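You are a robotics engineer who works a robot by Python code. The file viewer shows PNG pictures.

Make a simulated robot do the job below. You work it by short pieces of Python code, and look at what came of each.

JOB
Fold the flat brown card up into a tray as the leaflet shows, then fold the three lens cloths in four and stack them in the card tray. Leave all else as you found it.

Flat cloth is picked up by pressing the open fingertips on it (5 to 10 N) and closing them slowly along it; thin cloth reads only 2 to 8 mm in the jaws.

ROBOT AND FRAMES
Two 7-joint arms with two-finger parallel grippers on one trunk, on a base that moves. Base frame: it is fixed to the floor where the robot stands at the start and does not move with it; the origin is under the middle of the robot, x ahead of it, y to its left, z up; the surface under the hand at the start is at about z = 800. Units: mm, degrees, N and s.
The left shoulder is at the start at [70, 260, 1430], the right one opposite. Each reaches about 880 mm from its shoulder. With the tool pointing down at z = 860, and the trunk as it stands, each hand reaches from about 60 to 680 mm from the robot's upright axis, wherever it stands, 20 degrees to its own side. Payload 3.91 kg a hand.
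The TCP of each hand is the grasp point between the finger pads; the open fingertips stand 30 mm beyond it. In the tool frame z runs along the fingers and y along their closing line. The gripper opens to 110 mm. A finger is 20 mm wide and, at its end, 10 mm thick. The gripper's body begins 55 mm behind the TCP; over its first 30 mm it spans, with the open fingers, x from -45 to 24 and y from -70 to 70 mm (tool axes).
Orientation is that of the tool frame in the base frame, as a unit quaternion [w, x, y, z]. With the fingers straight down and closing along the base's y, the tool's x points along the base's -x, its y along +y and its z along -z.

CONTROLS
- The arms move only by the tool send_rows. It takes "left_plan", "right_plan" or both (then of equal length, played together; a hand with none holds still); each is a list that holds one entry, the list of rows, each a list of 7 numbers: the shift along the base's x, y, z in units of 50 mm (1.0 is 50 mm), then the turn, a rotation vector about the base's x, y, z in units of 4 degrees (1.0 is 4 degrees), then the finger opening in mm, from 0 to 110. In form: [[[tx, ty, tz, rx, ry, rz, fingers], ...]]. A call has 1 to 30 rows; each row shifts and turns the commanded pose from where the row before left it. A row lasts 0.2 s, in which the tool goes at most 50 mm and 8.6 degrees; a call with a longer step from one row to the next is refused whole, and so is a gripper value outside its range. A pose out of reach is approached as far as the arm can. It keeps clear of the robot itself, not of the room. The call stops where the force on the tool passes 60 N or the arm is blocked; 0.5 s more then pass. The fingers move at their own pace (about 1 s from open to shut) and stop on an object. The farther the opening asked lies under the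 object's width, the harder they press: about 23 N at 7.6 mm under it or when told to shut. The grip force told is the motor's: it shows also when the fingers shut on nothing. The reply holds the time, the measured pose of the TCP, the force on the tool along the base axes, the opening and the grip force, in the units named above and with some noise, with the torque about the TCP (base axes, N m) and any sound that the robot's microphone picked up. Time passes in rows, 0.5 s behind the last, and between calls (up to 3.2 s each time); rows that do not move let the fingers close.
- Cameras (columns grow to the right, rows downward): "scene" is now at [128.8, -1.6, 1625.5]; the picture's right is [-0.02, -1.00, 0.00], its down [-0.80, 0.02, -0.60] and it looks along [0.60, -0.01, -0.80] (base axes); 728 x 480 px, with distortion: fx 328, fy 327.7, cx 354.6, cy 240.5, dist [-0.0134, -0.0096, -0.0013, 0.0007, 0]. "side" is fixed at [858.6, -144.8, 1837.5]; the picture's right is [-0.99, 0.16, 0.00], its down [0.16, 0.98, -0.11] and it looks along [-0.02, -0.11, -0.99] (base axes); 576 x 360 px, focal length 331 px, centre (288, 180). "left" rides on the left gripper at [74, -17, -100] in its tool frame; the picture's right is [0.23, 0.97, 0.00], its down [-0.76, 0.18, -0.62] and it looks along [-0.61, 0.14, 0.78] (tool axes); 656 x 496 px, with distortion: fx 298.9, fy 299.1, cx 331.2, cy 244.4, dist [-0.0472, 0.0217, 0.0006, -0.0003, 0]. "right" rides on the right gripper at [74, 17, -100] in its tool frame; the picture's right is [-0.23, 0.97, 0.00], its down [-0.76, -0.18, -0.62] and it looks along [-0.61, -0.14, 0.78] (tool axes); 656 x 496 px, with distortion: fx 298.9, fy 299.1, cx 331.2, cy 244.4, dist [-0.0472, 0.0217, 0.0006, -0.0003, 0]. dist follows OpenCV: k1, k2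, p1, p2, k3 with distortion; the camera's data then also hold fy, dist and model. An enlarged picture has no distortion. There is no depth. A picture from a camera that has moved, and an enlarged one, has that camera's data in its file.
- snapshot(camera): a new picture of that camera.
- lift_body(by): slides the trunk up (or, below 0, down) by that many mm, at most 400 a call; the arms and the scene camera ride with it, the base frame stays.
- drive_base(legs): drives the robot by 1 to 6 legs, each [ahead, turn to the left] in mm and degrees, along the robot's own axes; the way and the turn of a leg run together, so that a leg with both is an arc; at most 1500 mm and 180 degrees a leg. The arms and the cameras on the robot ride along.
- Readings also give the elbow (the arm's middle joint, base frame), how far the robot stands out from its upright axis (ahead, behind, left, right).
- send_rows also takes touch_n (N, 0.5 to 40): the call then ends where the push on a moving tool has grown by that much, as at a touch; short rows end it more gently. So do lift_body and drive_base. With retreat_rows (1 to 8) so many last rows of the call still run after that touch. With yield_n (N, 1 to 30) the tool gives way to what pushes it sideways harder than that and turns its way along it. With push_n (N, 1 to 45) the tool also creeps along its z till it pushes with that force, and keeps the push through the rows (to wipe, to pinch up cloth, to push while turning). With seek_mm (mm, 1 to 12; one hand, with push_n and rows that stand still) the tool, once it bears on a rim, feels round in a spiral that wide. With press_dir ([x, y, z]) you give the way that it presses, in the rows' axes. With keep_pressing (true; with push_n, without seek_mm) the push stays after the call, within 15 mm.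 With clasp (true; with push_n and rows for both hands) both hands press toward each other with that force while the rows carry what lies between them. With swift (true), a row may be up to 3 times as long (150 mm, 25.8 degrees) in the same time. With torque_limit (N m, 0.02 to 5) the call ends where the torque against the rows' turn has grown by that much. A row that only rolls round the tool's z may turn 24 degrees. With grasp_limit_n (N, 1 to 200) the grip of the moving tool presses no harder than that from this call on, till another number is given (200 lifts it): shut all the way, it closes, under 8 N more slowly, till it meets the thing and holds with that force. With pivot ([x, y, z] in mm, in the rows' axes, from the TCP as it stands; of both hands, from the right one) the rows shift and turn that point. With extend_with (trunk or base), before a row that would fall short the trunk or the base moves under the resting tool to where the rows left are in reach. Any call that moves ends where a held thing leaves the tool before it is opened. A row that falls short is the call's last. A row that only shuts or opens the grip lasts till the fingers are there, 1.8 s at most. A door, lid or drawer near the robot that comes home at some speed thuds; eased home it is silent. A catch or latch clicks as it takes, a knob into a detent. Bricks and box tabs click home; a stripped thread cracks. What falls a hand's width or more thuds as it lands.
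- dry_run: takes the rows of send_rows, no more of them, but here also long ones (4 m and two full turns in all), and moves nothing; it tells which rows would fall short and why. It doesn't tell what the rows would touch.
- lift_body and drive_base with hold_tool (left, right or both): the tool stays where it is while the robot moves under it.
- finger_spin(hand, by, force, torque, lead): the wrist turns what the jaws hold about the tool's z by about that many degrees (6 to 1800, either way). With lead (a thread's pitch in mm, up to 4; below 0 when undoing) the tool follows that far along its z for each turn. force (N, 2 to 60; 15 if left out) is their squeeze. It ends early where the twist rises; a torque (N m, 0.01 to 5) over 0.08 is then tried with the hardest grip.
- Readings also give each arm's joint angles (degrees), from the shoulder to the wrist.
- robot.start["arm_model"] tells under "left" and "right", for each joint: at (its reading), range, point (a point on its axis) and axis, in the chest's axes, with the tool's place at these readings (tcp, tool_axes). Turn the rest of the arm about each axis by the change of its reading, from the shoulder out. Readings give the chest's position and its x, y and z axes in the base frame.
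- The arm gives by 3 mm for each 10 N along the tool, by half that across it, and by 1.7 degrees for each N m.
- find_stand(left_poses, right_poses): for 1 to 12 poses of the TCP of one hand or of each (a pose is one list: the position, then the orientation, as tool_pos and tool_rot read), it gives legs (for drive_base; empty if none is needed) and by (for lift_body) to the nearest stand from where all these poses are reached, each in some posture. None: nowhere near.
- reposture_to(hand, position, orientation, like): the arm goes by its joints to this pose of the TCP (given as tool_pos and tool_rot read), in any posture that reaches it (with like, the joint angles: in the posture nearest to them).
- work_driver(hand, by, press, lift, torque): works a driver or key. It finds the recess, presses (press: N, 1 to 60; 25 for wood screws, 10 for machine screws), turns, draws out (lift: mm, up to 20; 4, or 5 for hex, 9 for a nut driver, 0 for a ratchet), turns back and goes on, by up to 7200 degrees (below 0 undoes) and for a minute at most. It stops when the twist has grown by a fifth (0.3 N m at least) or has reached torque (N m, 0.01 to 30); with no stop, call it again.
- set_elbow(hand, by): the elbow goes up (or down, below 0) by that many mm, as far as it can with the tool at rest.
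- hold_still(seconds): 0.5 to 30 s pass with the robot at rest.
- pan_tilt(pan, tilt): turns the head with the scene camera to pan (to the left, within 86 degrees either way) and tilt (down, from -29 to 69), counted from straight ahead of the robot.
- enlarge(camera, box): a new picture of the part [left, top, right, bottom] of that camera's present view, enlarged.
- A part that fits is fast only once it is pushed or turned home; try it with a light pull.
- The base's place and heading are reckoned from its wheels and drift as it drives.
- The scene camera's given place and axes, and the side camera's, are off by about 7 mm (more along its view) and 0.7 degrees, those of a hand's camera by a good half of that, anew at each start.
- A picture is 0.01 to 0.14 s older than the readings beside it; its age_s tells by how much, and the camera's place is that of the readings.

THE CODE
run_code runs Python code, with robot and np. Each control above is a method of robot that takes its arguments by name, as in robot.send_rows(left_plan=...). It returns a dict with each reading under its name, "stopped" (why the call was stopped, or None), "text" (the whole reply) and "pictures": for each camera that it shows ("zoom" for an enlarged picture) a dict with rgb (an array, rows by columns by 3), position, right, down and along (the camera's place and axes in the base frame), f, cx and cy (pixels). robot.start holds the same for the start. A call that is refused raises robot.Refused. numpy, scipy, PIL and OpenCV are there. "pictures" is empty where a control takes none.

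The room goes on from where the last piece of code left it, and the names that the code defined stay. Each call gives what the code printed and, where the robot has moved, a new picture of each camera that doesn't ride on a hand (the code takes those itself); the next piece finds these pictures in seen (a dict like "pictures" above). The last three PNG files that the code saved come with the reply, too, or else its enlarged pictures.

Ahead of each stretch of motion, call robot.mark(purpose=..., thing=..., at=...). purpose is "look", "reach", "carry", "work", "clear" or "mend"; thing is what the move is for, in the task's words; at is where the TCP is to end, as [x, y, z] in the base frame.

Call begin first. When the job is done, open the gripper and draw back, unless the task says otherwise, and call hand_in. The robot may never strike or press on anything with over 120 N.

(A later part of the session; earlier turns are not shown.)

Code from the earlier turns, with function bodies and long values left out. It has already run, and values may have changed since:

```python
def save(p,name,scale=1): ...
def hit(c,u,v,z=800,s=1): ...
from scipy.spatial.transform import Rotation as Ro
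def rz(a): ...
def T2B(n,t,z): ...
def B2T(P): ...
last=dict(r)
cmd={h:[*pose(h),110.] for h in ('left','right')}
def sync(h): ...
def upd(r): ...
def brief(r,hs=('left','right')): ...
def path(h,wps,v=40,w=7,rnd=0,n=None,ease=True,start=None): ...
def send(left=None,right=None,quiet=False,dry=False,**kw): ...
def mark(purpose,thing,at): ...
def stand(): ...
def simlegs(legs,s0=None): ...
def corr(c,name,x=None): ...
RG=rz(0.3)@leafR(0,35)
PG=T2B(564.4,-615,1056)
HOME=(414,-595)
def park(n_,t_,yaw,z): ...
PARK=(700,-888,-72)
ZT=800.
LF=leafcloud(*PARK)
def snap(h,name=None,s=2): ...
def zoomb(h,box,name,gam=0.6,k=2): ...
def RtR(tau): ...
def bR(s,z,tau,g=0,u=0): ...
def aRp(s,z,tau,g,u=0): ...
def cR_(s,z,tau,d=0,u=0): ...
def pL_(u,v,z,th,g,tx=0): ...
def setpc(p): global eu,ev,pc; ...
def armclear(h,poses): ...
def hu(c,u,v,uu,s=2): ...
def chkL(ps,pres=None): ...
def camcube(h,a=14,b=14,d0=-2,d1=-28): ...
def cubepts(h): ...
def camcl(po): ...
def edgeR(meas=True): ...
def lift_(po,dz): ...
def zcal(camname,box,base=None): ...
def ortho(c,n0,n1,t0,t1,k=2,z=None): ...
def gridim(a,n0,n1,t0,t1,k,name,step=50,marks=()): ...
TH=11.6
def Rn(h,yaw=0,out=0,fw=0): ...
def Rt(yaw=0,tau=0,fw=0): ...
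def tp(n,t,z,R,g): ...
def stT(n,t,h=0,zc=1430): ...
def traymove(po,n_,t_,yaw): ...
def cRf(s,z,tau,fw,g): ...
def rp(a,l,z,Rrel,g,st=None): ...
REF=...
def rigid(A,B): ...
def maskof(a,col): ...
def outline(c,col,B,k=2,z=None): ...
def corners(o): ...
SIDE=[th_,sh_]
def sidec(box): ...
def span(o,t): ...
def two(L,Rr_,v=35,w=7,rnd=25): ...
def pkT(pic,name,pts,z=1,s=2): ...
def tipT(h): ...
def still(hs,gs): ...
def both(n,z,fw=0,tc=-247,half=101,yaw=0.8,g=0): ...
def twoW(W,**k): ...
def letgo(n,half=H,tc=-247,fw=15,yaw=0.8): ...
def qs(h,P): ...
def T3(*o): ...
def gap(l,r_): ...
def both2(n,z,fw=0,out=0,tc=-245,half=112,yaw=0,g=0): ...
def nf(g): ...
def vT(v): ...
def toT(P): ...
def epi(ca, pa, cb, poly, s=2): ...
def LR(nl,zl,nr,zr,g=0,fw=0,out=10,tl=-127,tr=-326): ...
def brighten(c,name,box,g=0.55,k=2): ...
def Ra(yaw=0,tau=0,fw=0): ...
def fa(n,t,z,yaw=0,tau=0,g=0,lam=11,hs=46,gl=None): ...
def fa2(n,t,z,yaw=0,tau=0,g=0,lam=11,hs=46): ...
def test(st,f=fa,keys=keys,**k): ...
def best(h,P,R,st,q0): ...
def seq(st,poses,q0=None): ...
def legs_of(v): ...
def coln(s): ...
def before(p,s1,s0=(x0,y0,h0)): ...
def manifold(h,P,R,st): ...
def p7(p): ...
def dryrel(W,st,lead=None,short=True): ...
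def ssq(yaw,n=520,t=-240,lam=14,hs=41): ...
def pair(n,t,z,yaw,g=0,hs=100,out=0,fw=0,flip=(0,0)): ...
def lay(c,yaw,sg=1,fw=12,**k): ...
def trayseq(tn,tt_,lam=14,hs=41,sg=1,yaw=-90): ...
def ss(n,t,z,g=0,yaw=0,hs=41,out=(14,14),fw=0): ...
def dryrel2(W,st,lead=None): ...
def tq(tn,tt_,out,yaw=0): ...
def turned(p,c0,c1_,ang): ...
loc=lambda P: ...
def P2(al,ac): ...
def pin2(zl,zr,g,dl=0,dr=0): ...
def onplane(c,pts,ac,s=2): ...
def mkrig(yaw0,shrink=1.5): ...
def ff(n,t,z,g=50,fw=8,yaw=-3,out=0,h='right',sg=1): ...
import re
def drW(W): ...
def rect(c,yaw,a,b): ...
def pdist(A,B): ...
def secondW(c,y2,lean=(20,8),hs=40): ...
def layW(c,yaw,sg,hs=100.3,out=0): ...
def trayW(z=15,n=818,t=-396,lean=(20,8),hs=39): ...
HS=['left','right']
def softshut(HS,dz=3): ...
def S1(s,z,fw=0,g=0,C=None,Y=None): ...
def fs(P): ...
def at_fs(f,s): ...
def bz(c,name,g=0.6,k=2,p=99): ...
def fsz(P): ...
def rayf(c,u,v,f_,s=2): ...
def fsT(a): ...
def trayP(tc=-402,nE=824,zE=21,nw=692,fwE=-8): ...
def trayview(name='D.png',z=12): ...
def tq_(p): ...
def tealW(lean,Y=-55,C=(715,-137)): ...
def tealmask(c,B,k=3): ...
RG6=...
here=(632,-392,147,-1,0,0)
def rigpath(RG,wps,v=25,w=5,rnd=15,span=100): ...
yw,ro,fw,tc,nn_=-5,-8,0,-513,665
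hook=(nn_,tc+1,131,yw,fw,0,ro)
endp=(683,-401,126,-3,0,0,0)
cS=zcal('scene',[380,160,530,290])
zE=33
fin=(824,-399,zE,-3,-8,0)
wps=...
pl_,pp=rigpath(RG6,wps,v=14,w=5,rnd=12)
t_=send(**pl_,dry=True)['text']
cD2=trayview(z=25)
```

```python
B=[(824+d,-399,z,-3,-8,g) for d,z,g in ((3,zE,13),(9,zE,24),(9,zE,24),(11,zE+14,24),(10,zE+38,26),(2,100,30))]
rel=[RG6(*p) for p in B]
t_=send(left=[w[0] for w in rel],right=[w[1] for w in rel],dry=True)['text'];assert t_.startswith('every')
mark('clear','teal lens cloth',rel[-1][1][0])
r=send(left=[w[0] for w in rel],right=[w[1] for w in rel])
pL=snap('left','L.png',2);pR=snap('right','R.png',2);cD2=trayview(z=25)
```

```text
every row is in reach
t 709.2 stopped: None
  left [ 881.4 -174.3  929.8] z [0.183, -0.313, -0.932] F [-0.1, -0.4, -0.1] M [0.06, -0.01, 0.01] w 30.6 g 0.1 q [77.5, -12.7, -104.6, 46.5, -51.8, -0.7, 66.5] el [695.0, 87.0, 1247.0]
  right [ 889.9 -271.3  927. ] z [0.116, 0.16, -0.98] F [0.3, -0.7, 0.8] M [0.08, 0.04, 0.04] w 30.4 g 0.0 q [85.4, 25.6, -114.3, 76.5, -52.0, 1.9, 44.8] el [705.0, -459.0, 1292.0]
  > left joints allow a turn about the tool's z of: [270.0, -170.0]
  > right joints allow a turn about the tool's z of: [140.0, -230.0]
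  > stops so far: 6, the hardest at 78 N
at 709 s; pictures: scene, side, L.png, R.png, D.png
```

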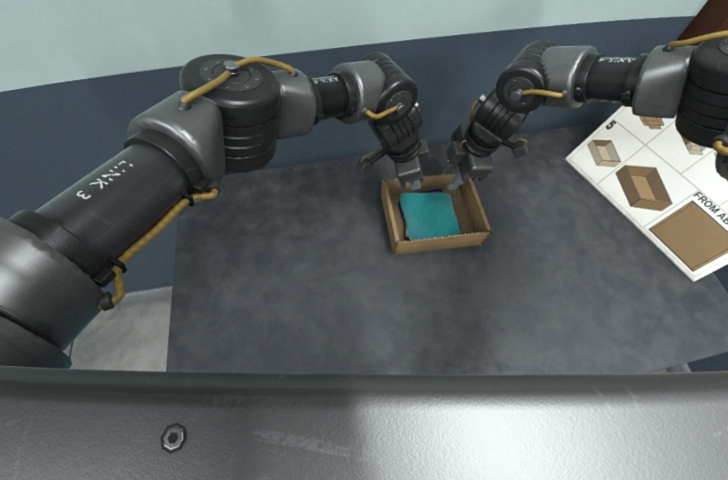

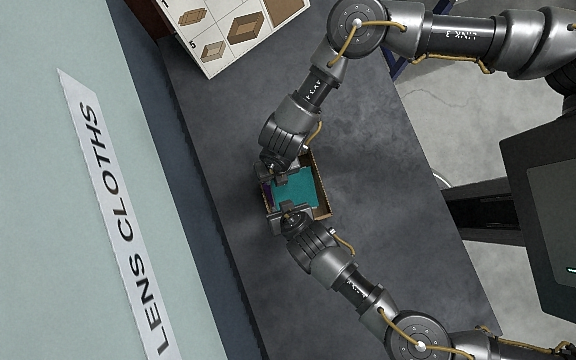

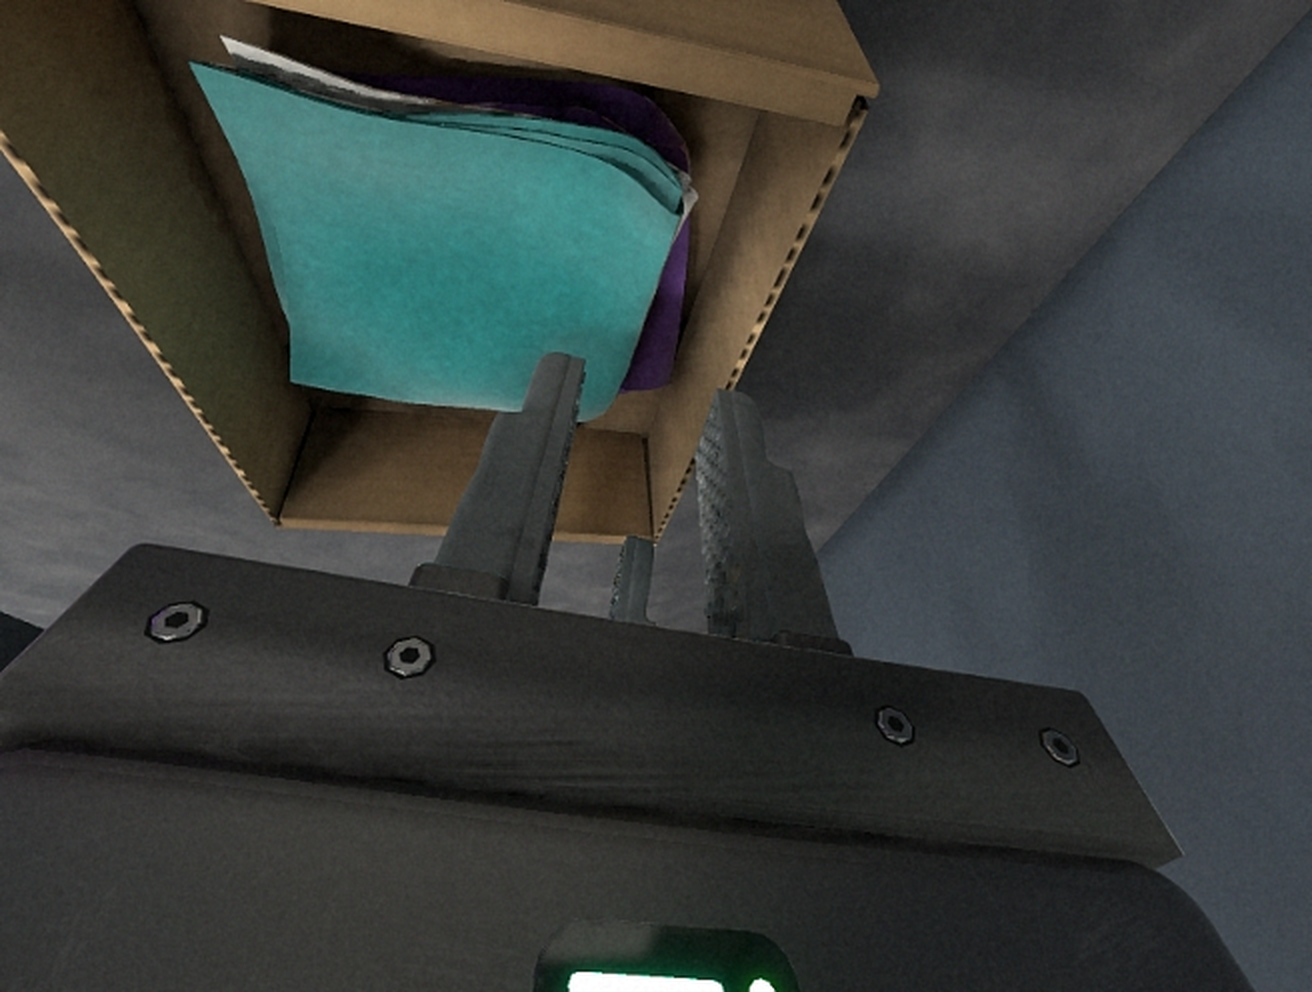

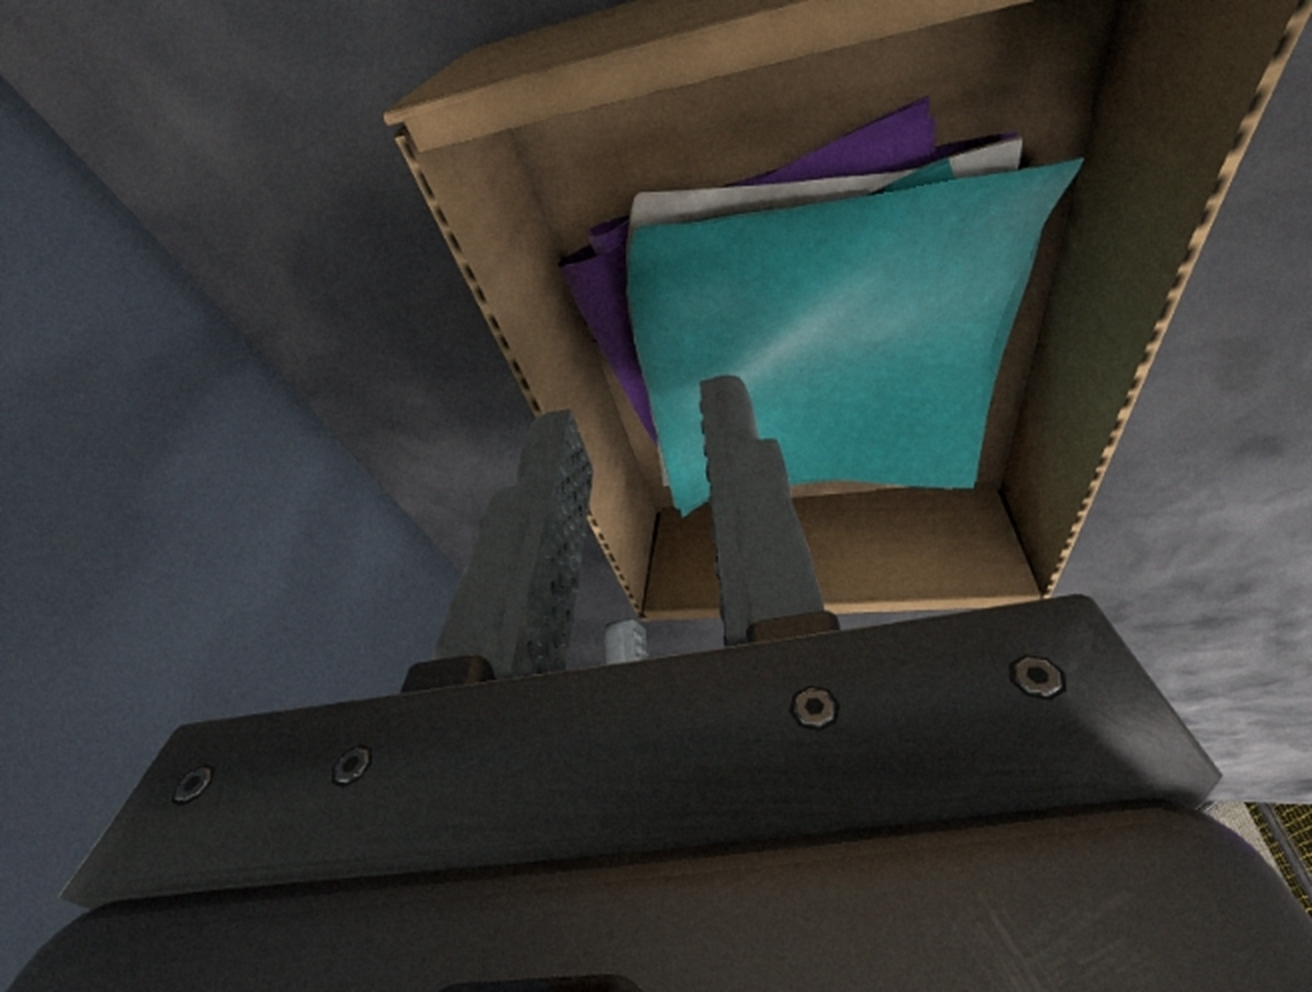

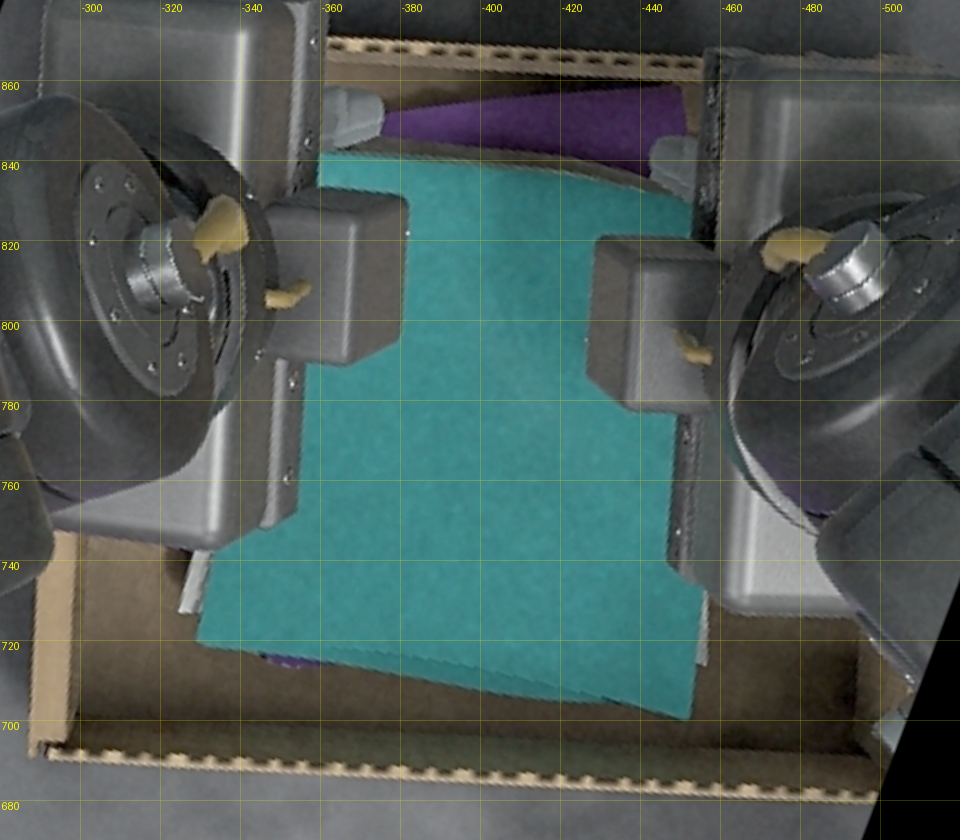

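```python
c4=zcal('left',[85,5,245,85]);bz(c4,'L.png',0.5,2,97)
c5=zcal('left',[220,20,370,130]);bz(c5,'L2.png',0.5,2,97)
c3=zcal('right',[400,35,560,135]);bz(c3,'R.png',0.5,2,97)
cl=corr(pL,'left');cr=corr(pR,'right')
print('near-left',T3((cl,190,62,2),(cr,976,488,2)),'near-right',T3((cl,291,381,2),(cr,1083,158,2)),'far-left',T3((cl,682,211,2),(cr,682,517,2)))
print('lower crease end',[(B2T(hit(cr,947,159,ZT+z,2))-[0,0,ZT]).round(1) for z in (18,24)])
```

```text
near-left ([722.1, -327.8, 32.1], [1.1, 1.1]) near-right ([702.9, -450.3, 25.5], [0.5, 0.5]) far-left ([841.9, -342.8, 44.4], [0.7, 0.7])
lower crease end [array([ 735. , -455.2,   18. ]), array([ 736.4, -457.7,   24. ])]
at 709 s; pictures: L.png, L2.png, R.png
```

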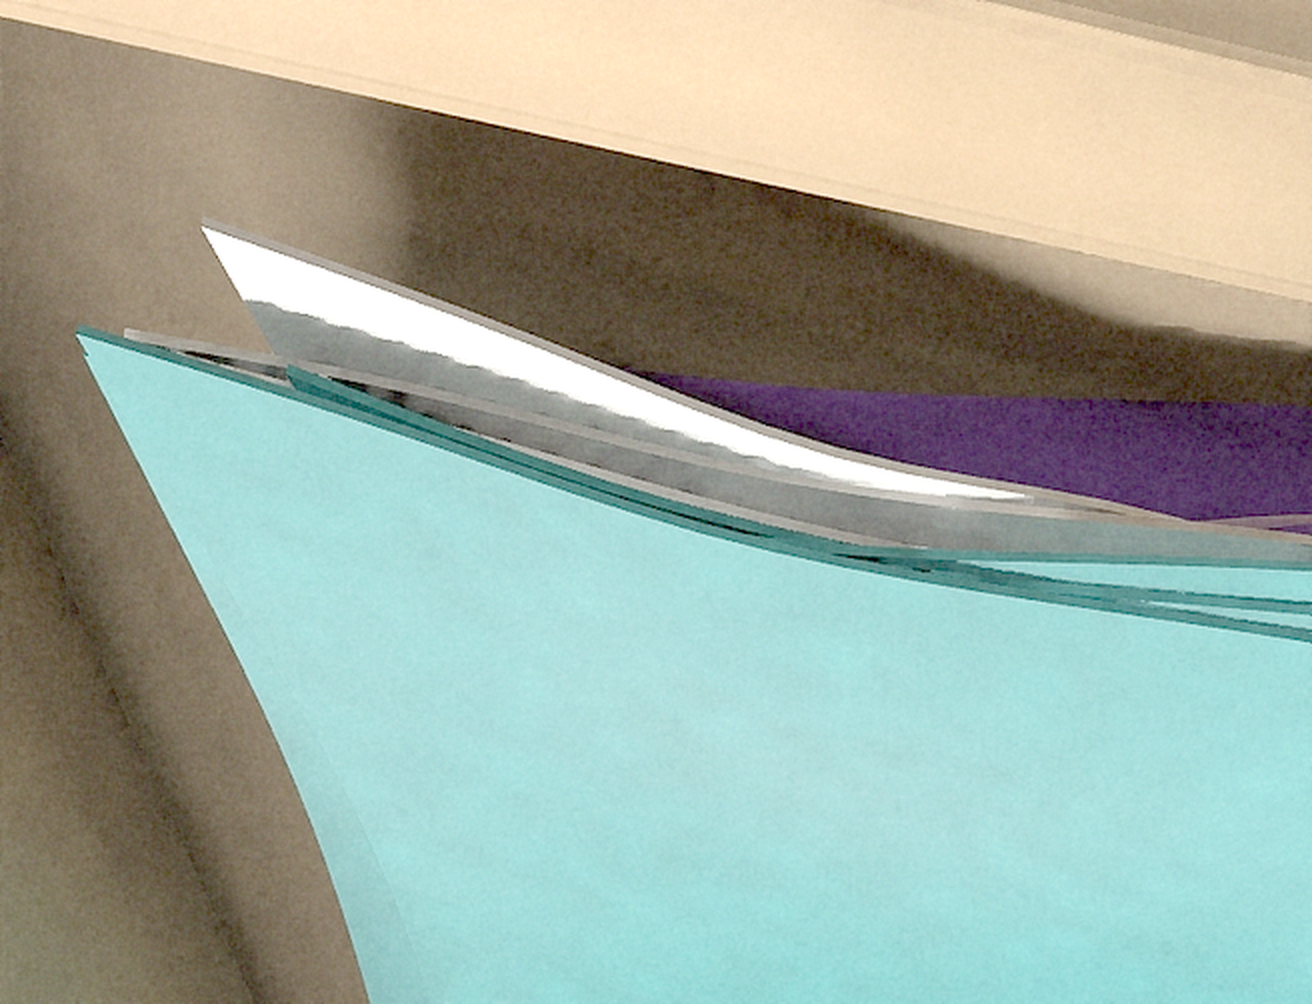

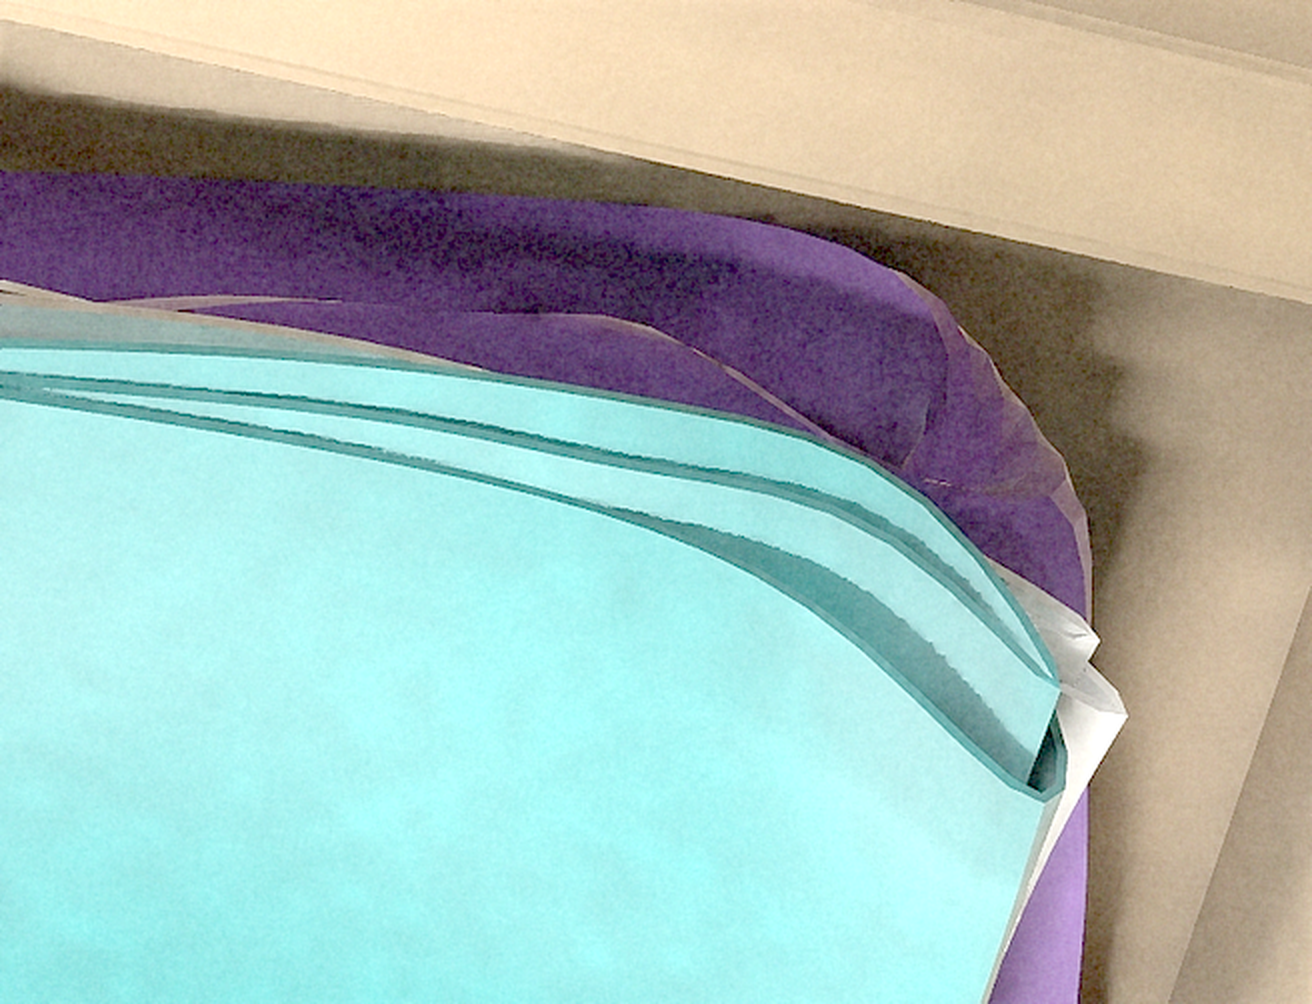

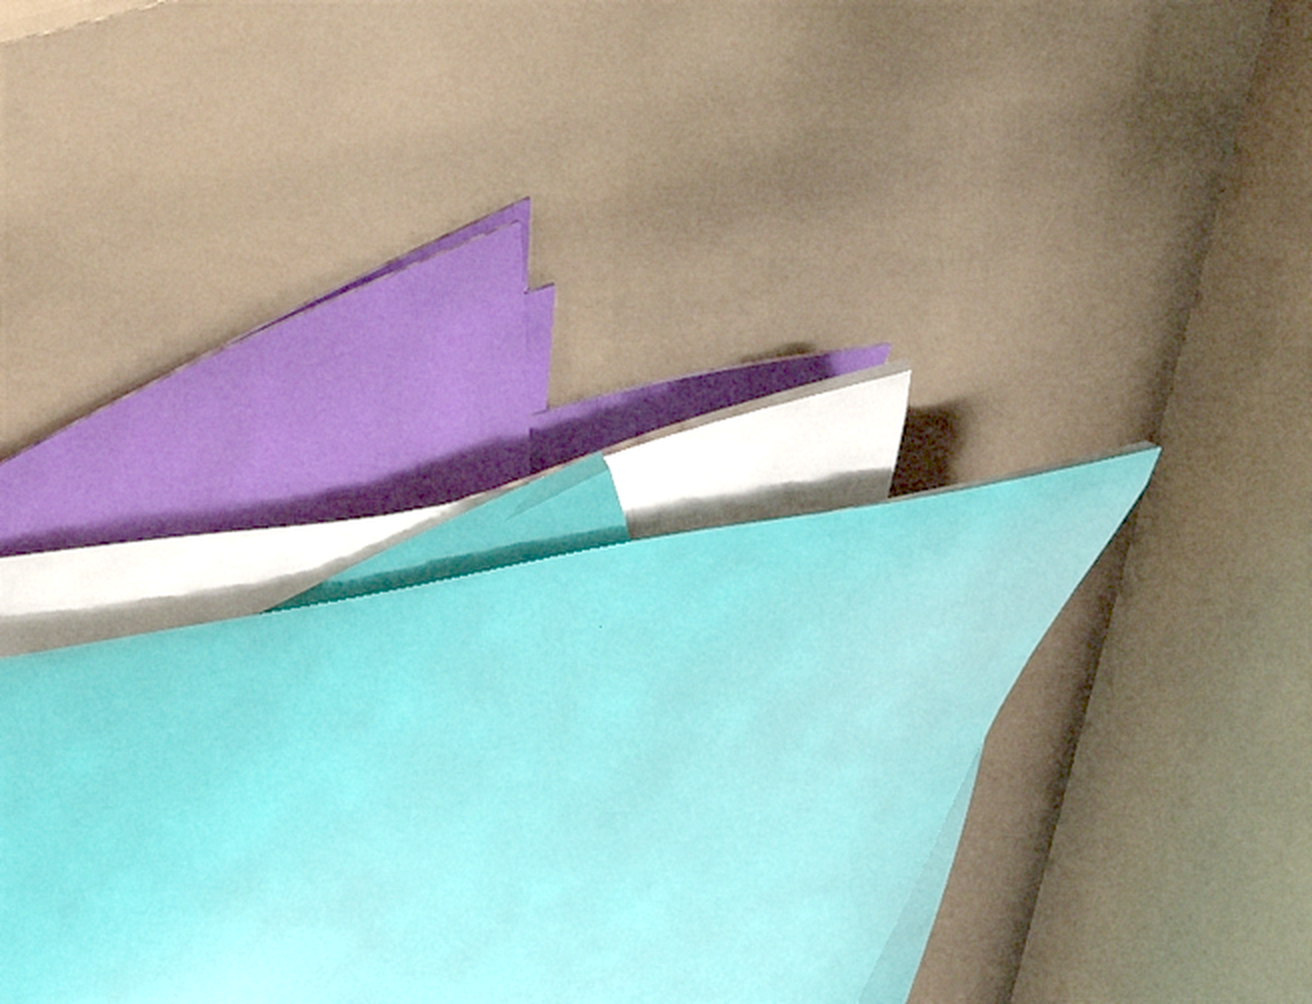

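```python
print(PG,RG,PARK,HOME,LF if 'LF' in globals() else None)
print({k:(type(v),getattr(v,'keys',lambda:None)()) for k,v in REF.items()},REF['stand'])
print(last['stands out'],last['trunk travel left (down, up)'],stand(),SIDE)
```

```text
[ 676.54 -488.95 1056.  ] [[-0.12 -0.85 -0.52]
 [-0.86 -0.17  0.48]
 [-0.5   0.5  -0.71]] (700, -888, -72) (414, -595) [[ 678.19 -834.81  800.  ]
 [ 687.73 -829.39  800.  ]
 [ 697.27 -823.97  800.  ]
 ...
 [1108.3  -769.89 1064.  ]
 [1117.84 -764.47 1064.  ]
 [1127.39 -759.05 1064.  ]]
{'scene': (<class 'dict'>, dict_keys(['position', 'right', 'down', 'along', 'f', 'cx', 'cy', 'fy', 'dist', 'model', 'age_s', 'rgb'])), 'leaf': (<class 'dict'>, dict_keys(['position', 'right', 'down', 'along', 'f', 'cx', 'cy', 'age_s', 'rgb'])), 'stand': (<class 'tuple'>, None), 'side': (<class 'dict'>, dict_keys(['position', 'right', 'down', 'along', 'f', 'cx', 'cy', 'age_s', 'rgb']))} (292.2, -467.1, 1.3, 1432.4)
[660.0, 280.0, 330.0, 480.0] [-844.0, 96.0] (277.2, -72.2, 1.0, 1333.5) [np.float64(-0.7667617125202245), array([12.2 ,  6.01])]
at 709 s; pictures: none, as the robot has not moved
```

```python
from scipy.optimize import least_squares
tgt=rz(SIDE[0])@np.array([292.2,-467.1,0])+T2B(*SIDE[1],0);th=1.3+SIDE[0];print(tgt,th)
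def res_(p):
    e=simlegs([[-100,p[0]],[p[1],0],[0,p[2]]])[-1];return [e[0]-tgt[0],e[1]-tgt[1],e[2]-th]
so=least_squares(res_,[102,-330,-102]);legs=[[-100,round(so.x[0],1)],[round(so.x[1]),0],[0,round(so.x[2],1)]];print(legs)
tr=simlegs(legs)
print([ (B2T(np.array([x,y,0]))[:2].round().tolist(),round(h-TH)) for x,y,h in tr[::6]])
def colmax(x,y,h): return max(B2T(np.array([x,y,0])+rz(h)@np.array([a,b,0]))[0] for a,b in ((-45,110),(-45,-110)))
print('column n max',max(colmax(*p) for p in tr),'leg dist',min(np.linalg.norm(B2T(np.array([x,y,0]))[:2]-[357,172]) for x,y,h in tr))
Pk,Rk=park(*PARK,0);print(Pk,Rk.round(2),cmd['right'][1].round(2))
x_,y_,h_=last['robot x, y, heading'];Bd=lambda a,b,z:np.array([x_,y_,z])+rz(h_)@np.array([a,b,0])
Rd=rz(h_-1.3)@Rk
print(np.degrees(Ro.from_matrix(Rd@cmd['right'][1].T).magnitude()))
for a,b in ((500,-230),(520,-280),(480,-200)):
    print(a,b,drW([((Bd(420,330,1090-96),Rn('left',-10,10),60),(Bd(a,b,1145-96),Rd,60))]))
```

```text
[ 296.67 -462.63    0.  ] 0.5332382874797755
[[-100, np.float64(101.8)], [-330, 0], [0, np.float64(-102.3)]]
[([254.0, -126.0], -7), ([234.0, -127.0], 13), ([216.0, -135.0], 34), ([201.0, -149.0], 54), ([192.0, -166.0], 74), ([191.0, -194.0], 91), ([192.0, -260.0], 91), ([193.0, -326.0], 91), ([195.0, -392.0], 91), ([196.0, -458.0], 91), ([197.0, -513.0], 88), ([197.0, -513.0], 67), ([197.0, -513.0], 47), ([197.0, -513.0], 26), ([197.0, -513.0], 6)]
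column n max 308.21635354421045 leg dist 315.3385667912004
[ 921.16 -869.76 1056.  ] [[-0.85 -0.43  0.3 ]
 [-0.15  0.75  0.64]
 [-0.5   0.5  -0.71]] [[ 0.17 -0.98  0.12]
 [-0.97 -0.15  0.16]
 [-0.14 -0.14 -0.98]]
86.24834669844188
500 -230 every row is in reach
520 -280 every row is in reach
480 -200 every row is in reach
at 709 s; pictures: scene, side
```

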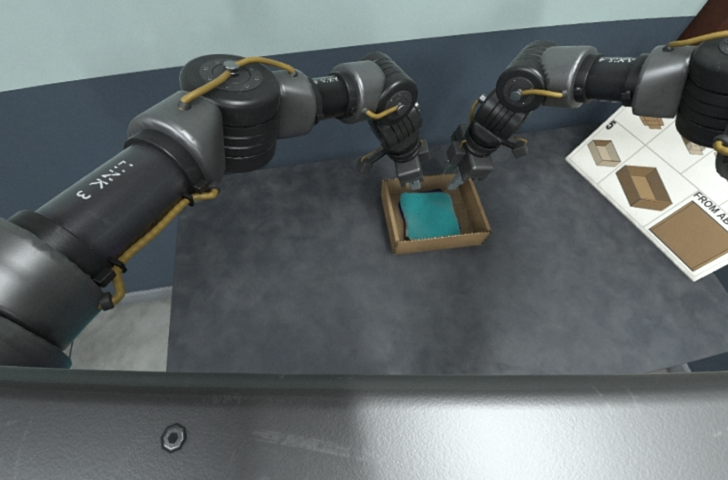

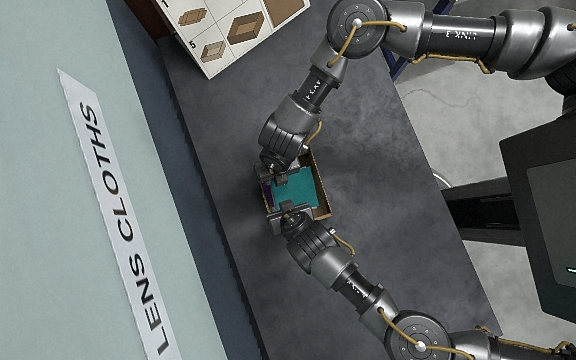

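```python
mark('clear','card tray with the cloths',Bd(500,-250,1145))
r=upd(robot.lift_body(by=96))
for h in HS: sync(h)
print(r['stopped'],stand())
Lw=[(Bd(420,330,1090),Rn('left',-10,10),60)];Rw=[(Bd(500,-250,1145),Rd,64)]
pl_=two(Lw,Rw,v=42,w=7.5);print(len(pl_['left']),min(gap(a,b) for a,b in zip(pl_['left'],pl_['right'])))
t_=send(**pl_,dry=True)['text'];assert t_.startswith('every')
r=send(**pl_,grasp_limit_n=200);print(r['stands out'])
cD2=trayview(z=25)
cS=zcal('scene',[365,190,485,290]);bz(cS,'S.png',0.8,2)
```

```text
None (277.2, -72.2, 1.0, 1430.1)
14 47
every row is in reach
t 714.5 stopped: None
  left [ 691.9  265.4 1090.5] z [0.002, -0.177, -0.984] F [-0.1, -0.5, 0.1] M [0.06, -0.01, 0.0] w 59.5 g 0.1 q [89.1, 57.2, -106.7, 119.4, -66.0, -3.9, 60.3] el [564.0, 499.0, 1418.0]
  right [ 781.  -314.2 1145.1] z [0.301, 0.638, -0.709] F [-0.3, -0.4, 1.4] M [-0.08, 0.02, 0.02] w 63.5 g 0.1 q [74.7, 64.4, -90.2, 116.6, -36.8, 0.0, 118.2] el [542.0, -652.0, 1380.0]
  > left joints allow a turn about the tool's z of: [230.0, -110.0]
  > right joints allow a turn about the tool's z of: [50.0, -290.0]
  > stops so far: 6, the hardest at 78 N
[530.0, 280.0, 640.0, 660.0]
at 715 s; pictures: scene, side, D.png, S.png
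```

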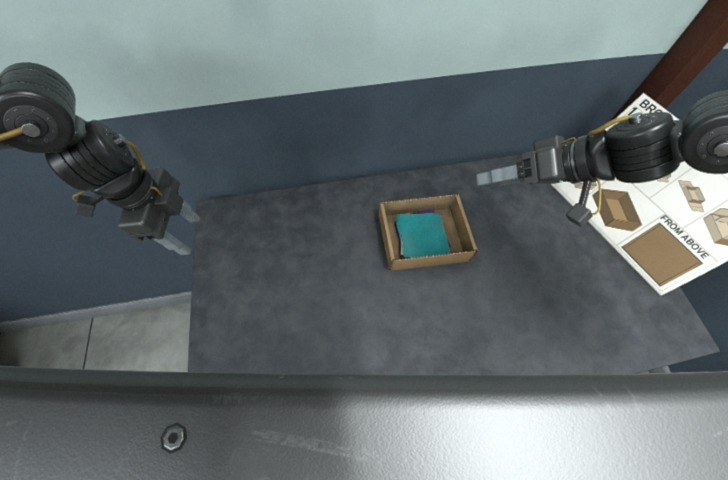

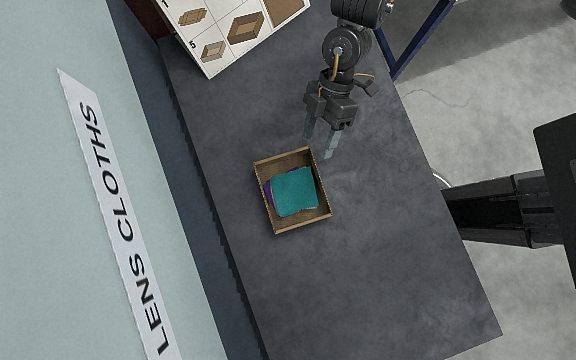

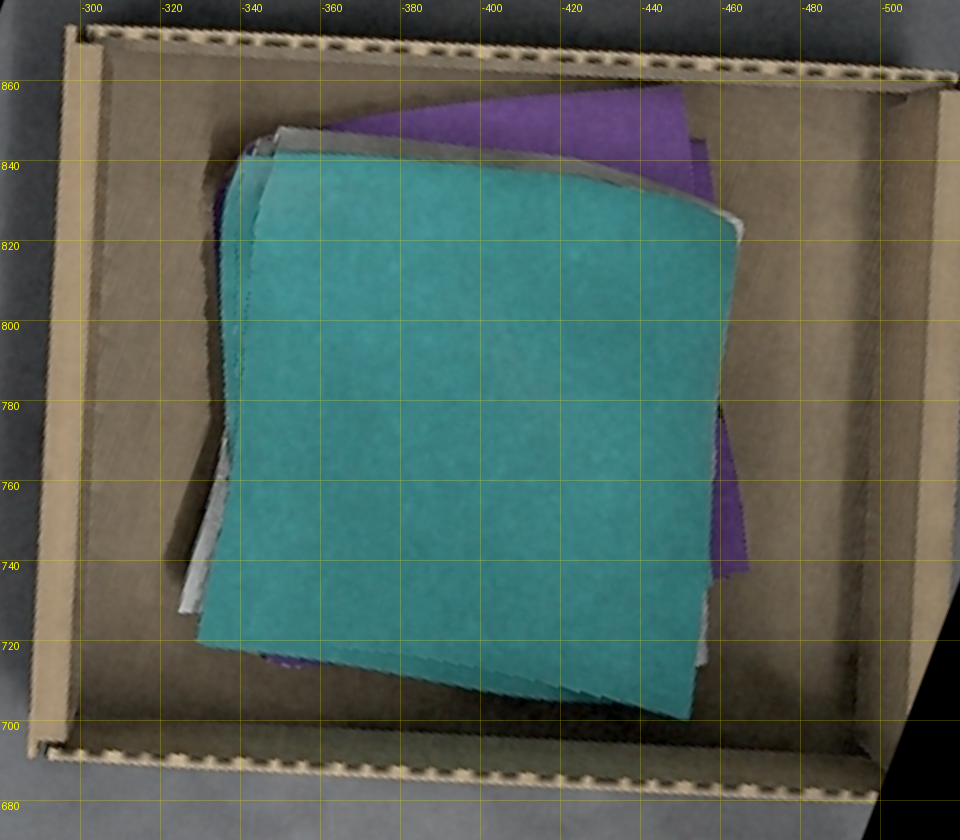

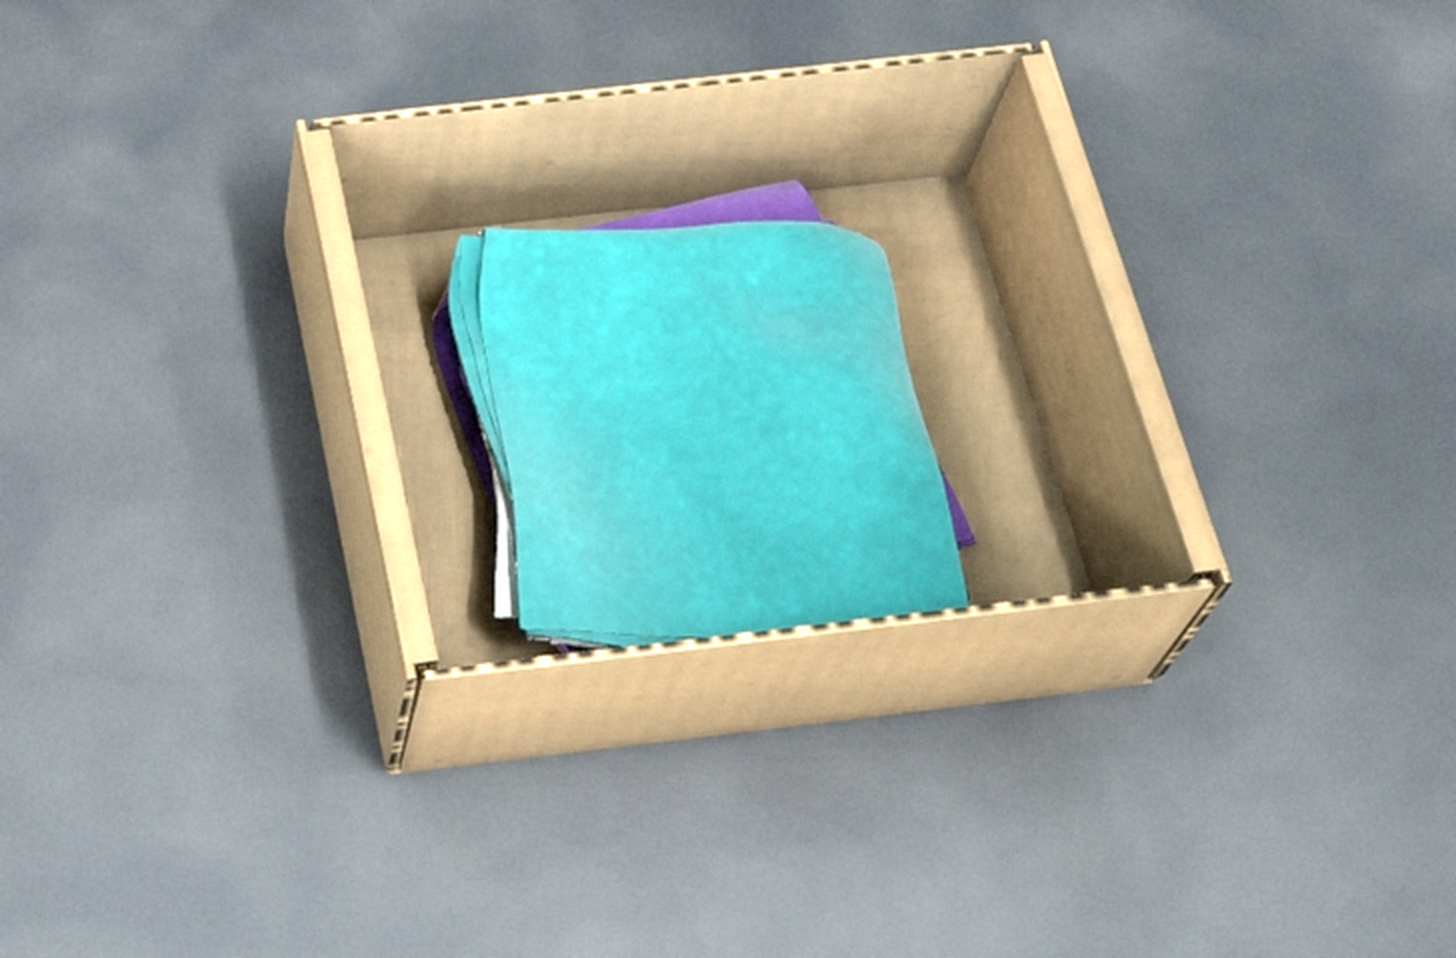

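```python
pL=snap('left','L.png',2);pR=snap('right','R.png',1)
print(last['left_elbow'],last['right_elbow'])
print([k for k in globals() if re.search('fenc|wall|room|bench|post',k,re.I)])
```

```text
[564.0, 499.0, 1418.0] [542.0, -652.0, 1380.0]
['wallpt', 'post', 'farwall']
at 715 s; pictures: L.png, R.png
```

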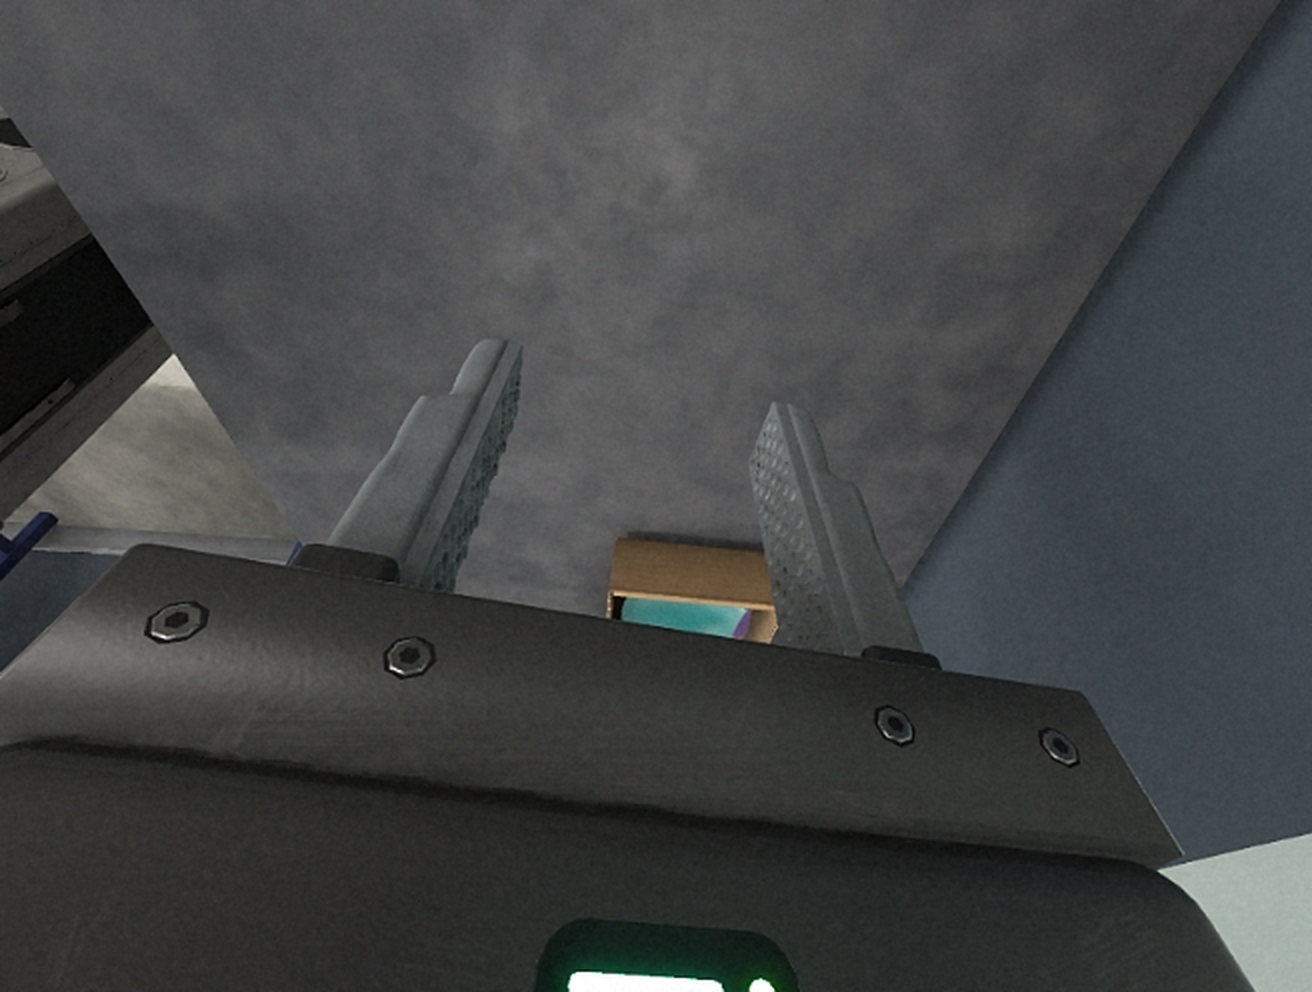

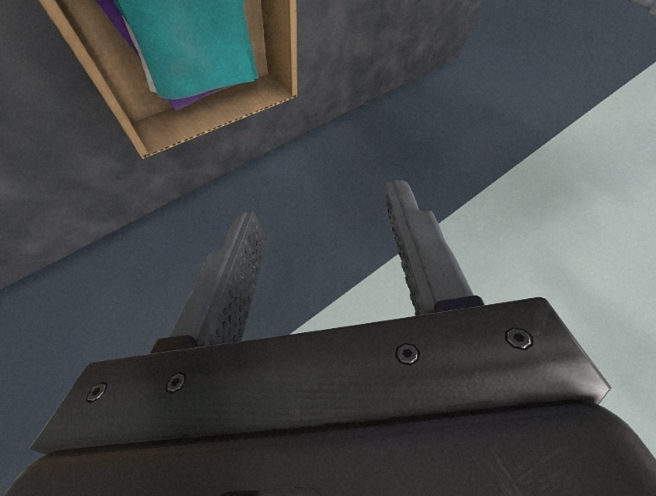

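```python
Lw=[(Bd(450,190,1070),Rn('left',-10,6),60)]
pl=path('left',Lw,v=40);t_=send(left=pl,dry=True)['text'];assert t_.startswith('every')
mark('reach','leaflet',Pk)
r=send(left=pl,quiet=True);print(r['stands out'])
r=upd(robot.drive_base(legs=[[float(a),float(b)] for a,b in legs]))
for h in HS: sync(h)
brief(r,('left','right'));print(stand())
```

```text
every row is in reach
[530.0, 280.0, 510.0, 660.0]
t 727.0 stopped: None
  left [ 735.2 -265.9 1070.6] z [0.003, -0.112, -0.994] F [-0.2, -0.4, 0.0] M [0.05, -0.04, 0.0] w 59.5 g 0.0 q [86.2, 32.0, -105.7, 113.1, -68.5, -8.7, 79.4] el [682.0, -18.0, 1401.0]
  right [ 794.6 -705.2 1145.1] z [0.295, 0.641, -0.708] F [0.1, -0.3, 1.5] M [-0.09, 0.06, 0.04] w 63.5 g 0.0 q [74.4, 64.3, -90.0, 116.3, -36.7, 0.2, 117.8] el [558.0, -1045.0, 1380.0]
  > stops so far: 6, the hardest at 78 N
(286.3, -463.6, 1.3, 1431.4)
at 727 s; pictures: scene, side
```

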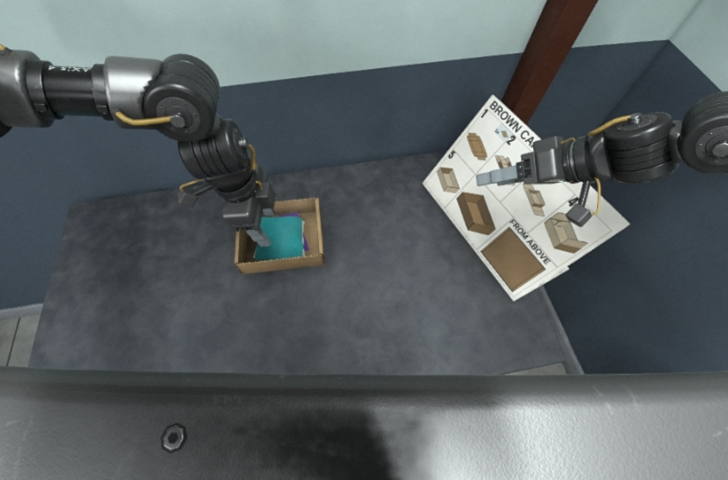

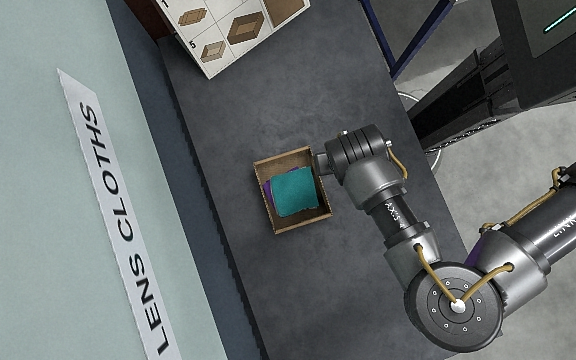

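```python
save(REF['scene'],'A.png',2);save(REF['leaf'],'B.png',1)
print(REF['scene']['position'],REF['scene']['along'],seen['scene']['position'],seen['scene']['along'])
sc=robot.snapshot(camera='scene')['pictures']['scene'];save(sc,'C.png',2)
```

```text
[ 413.57 -458.82 1599.26] [ 0.48  0.01 -0.88] [ 406.8 -460.3 1616. ] [ 0.47  0.01 -0.88]
at 727 s; pictures: A.png, B.png, C.png
```

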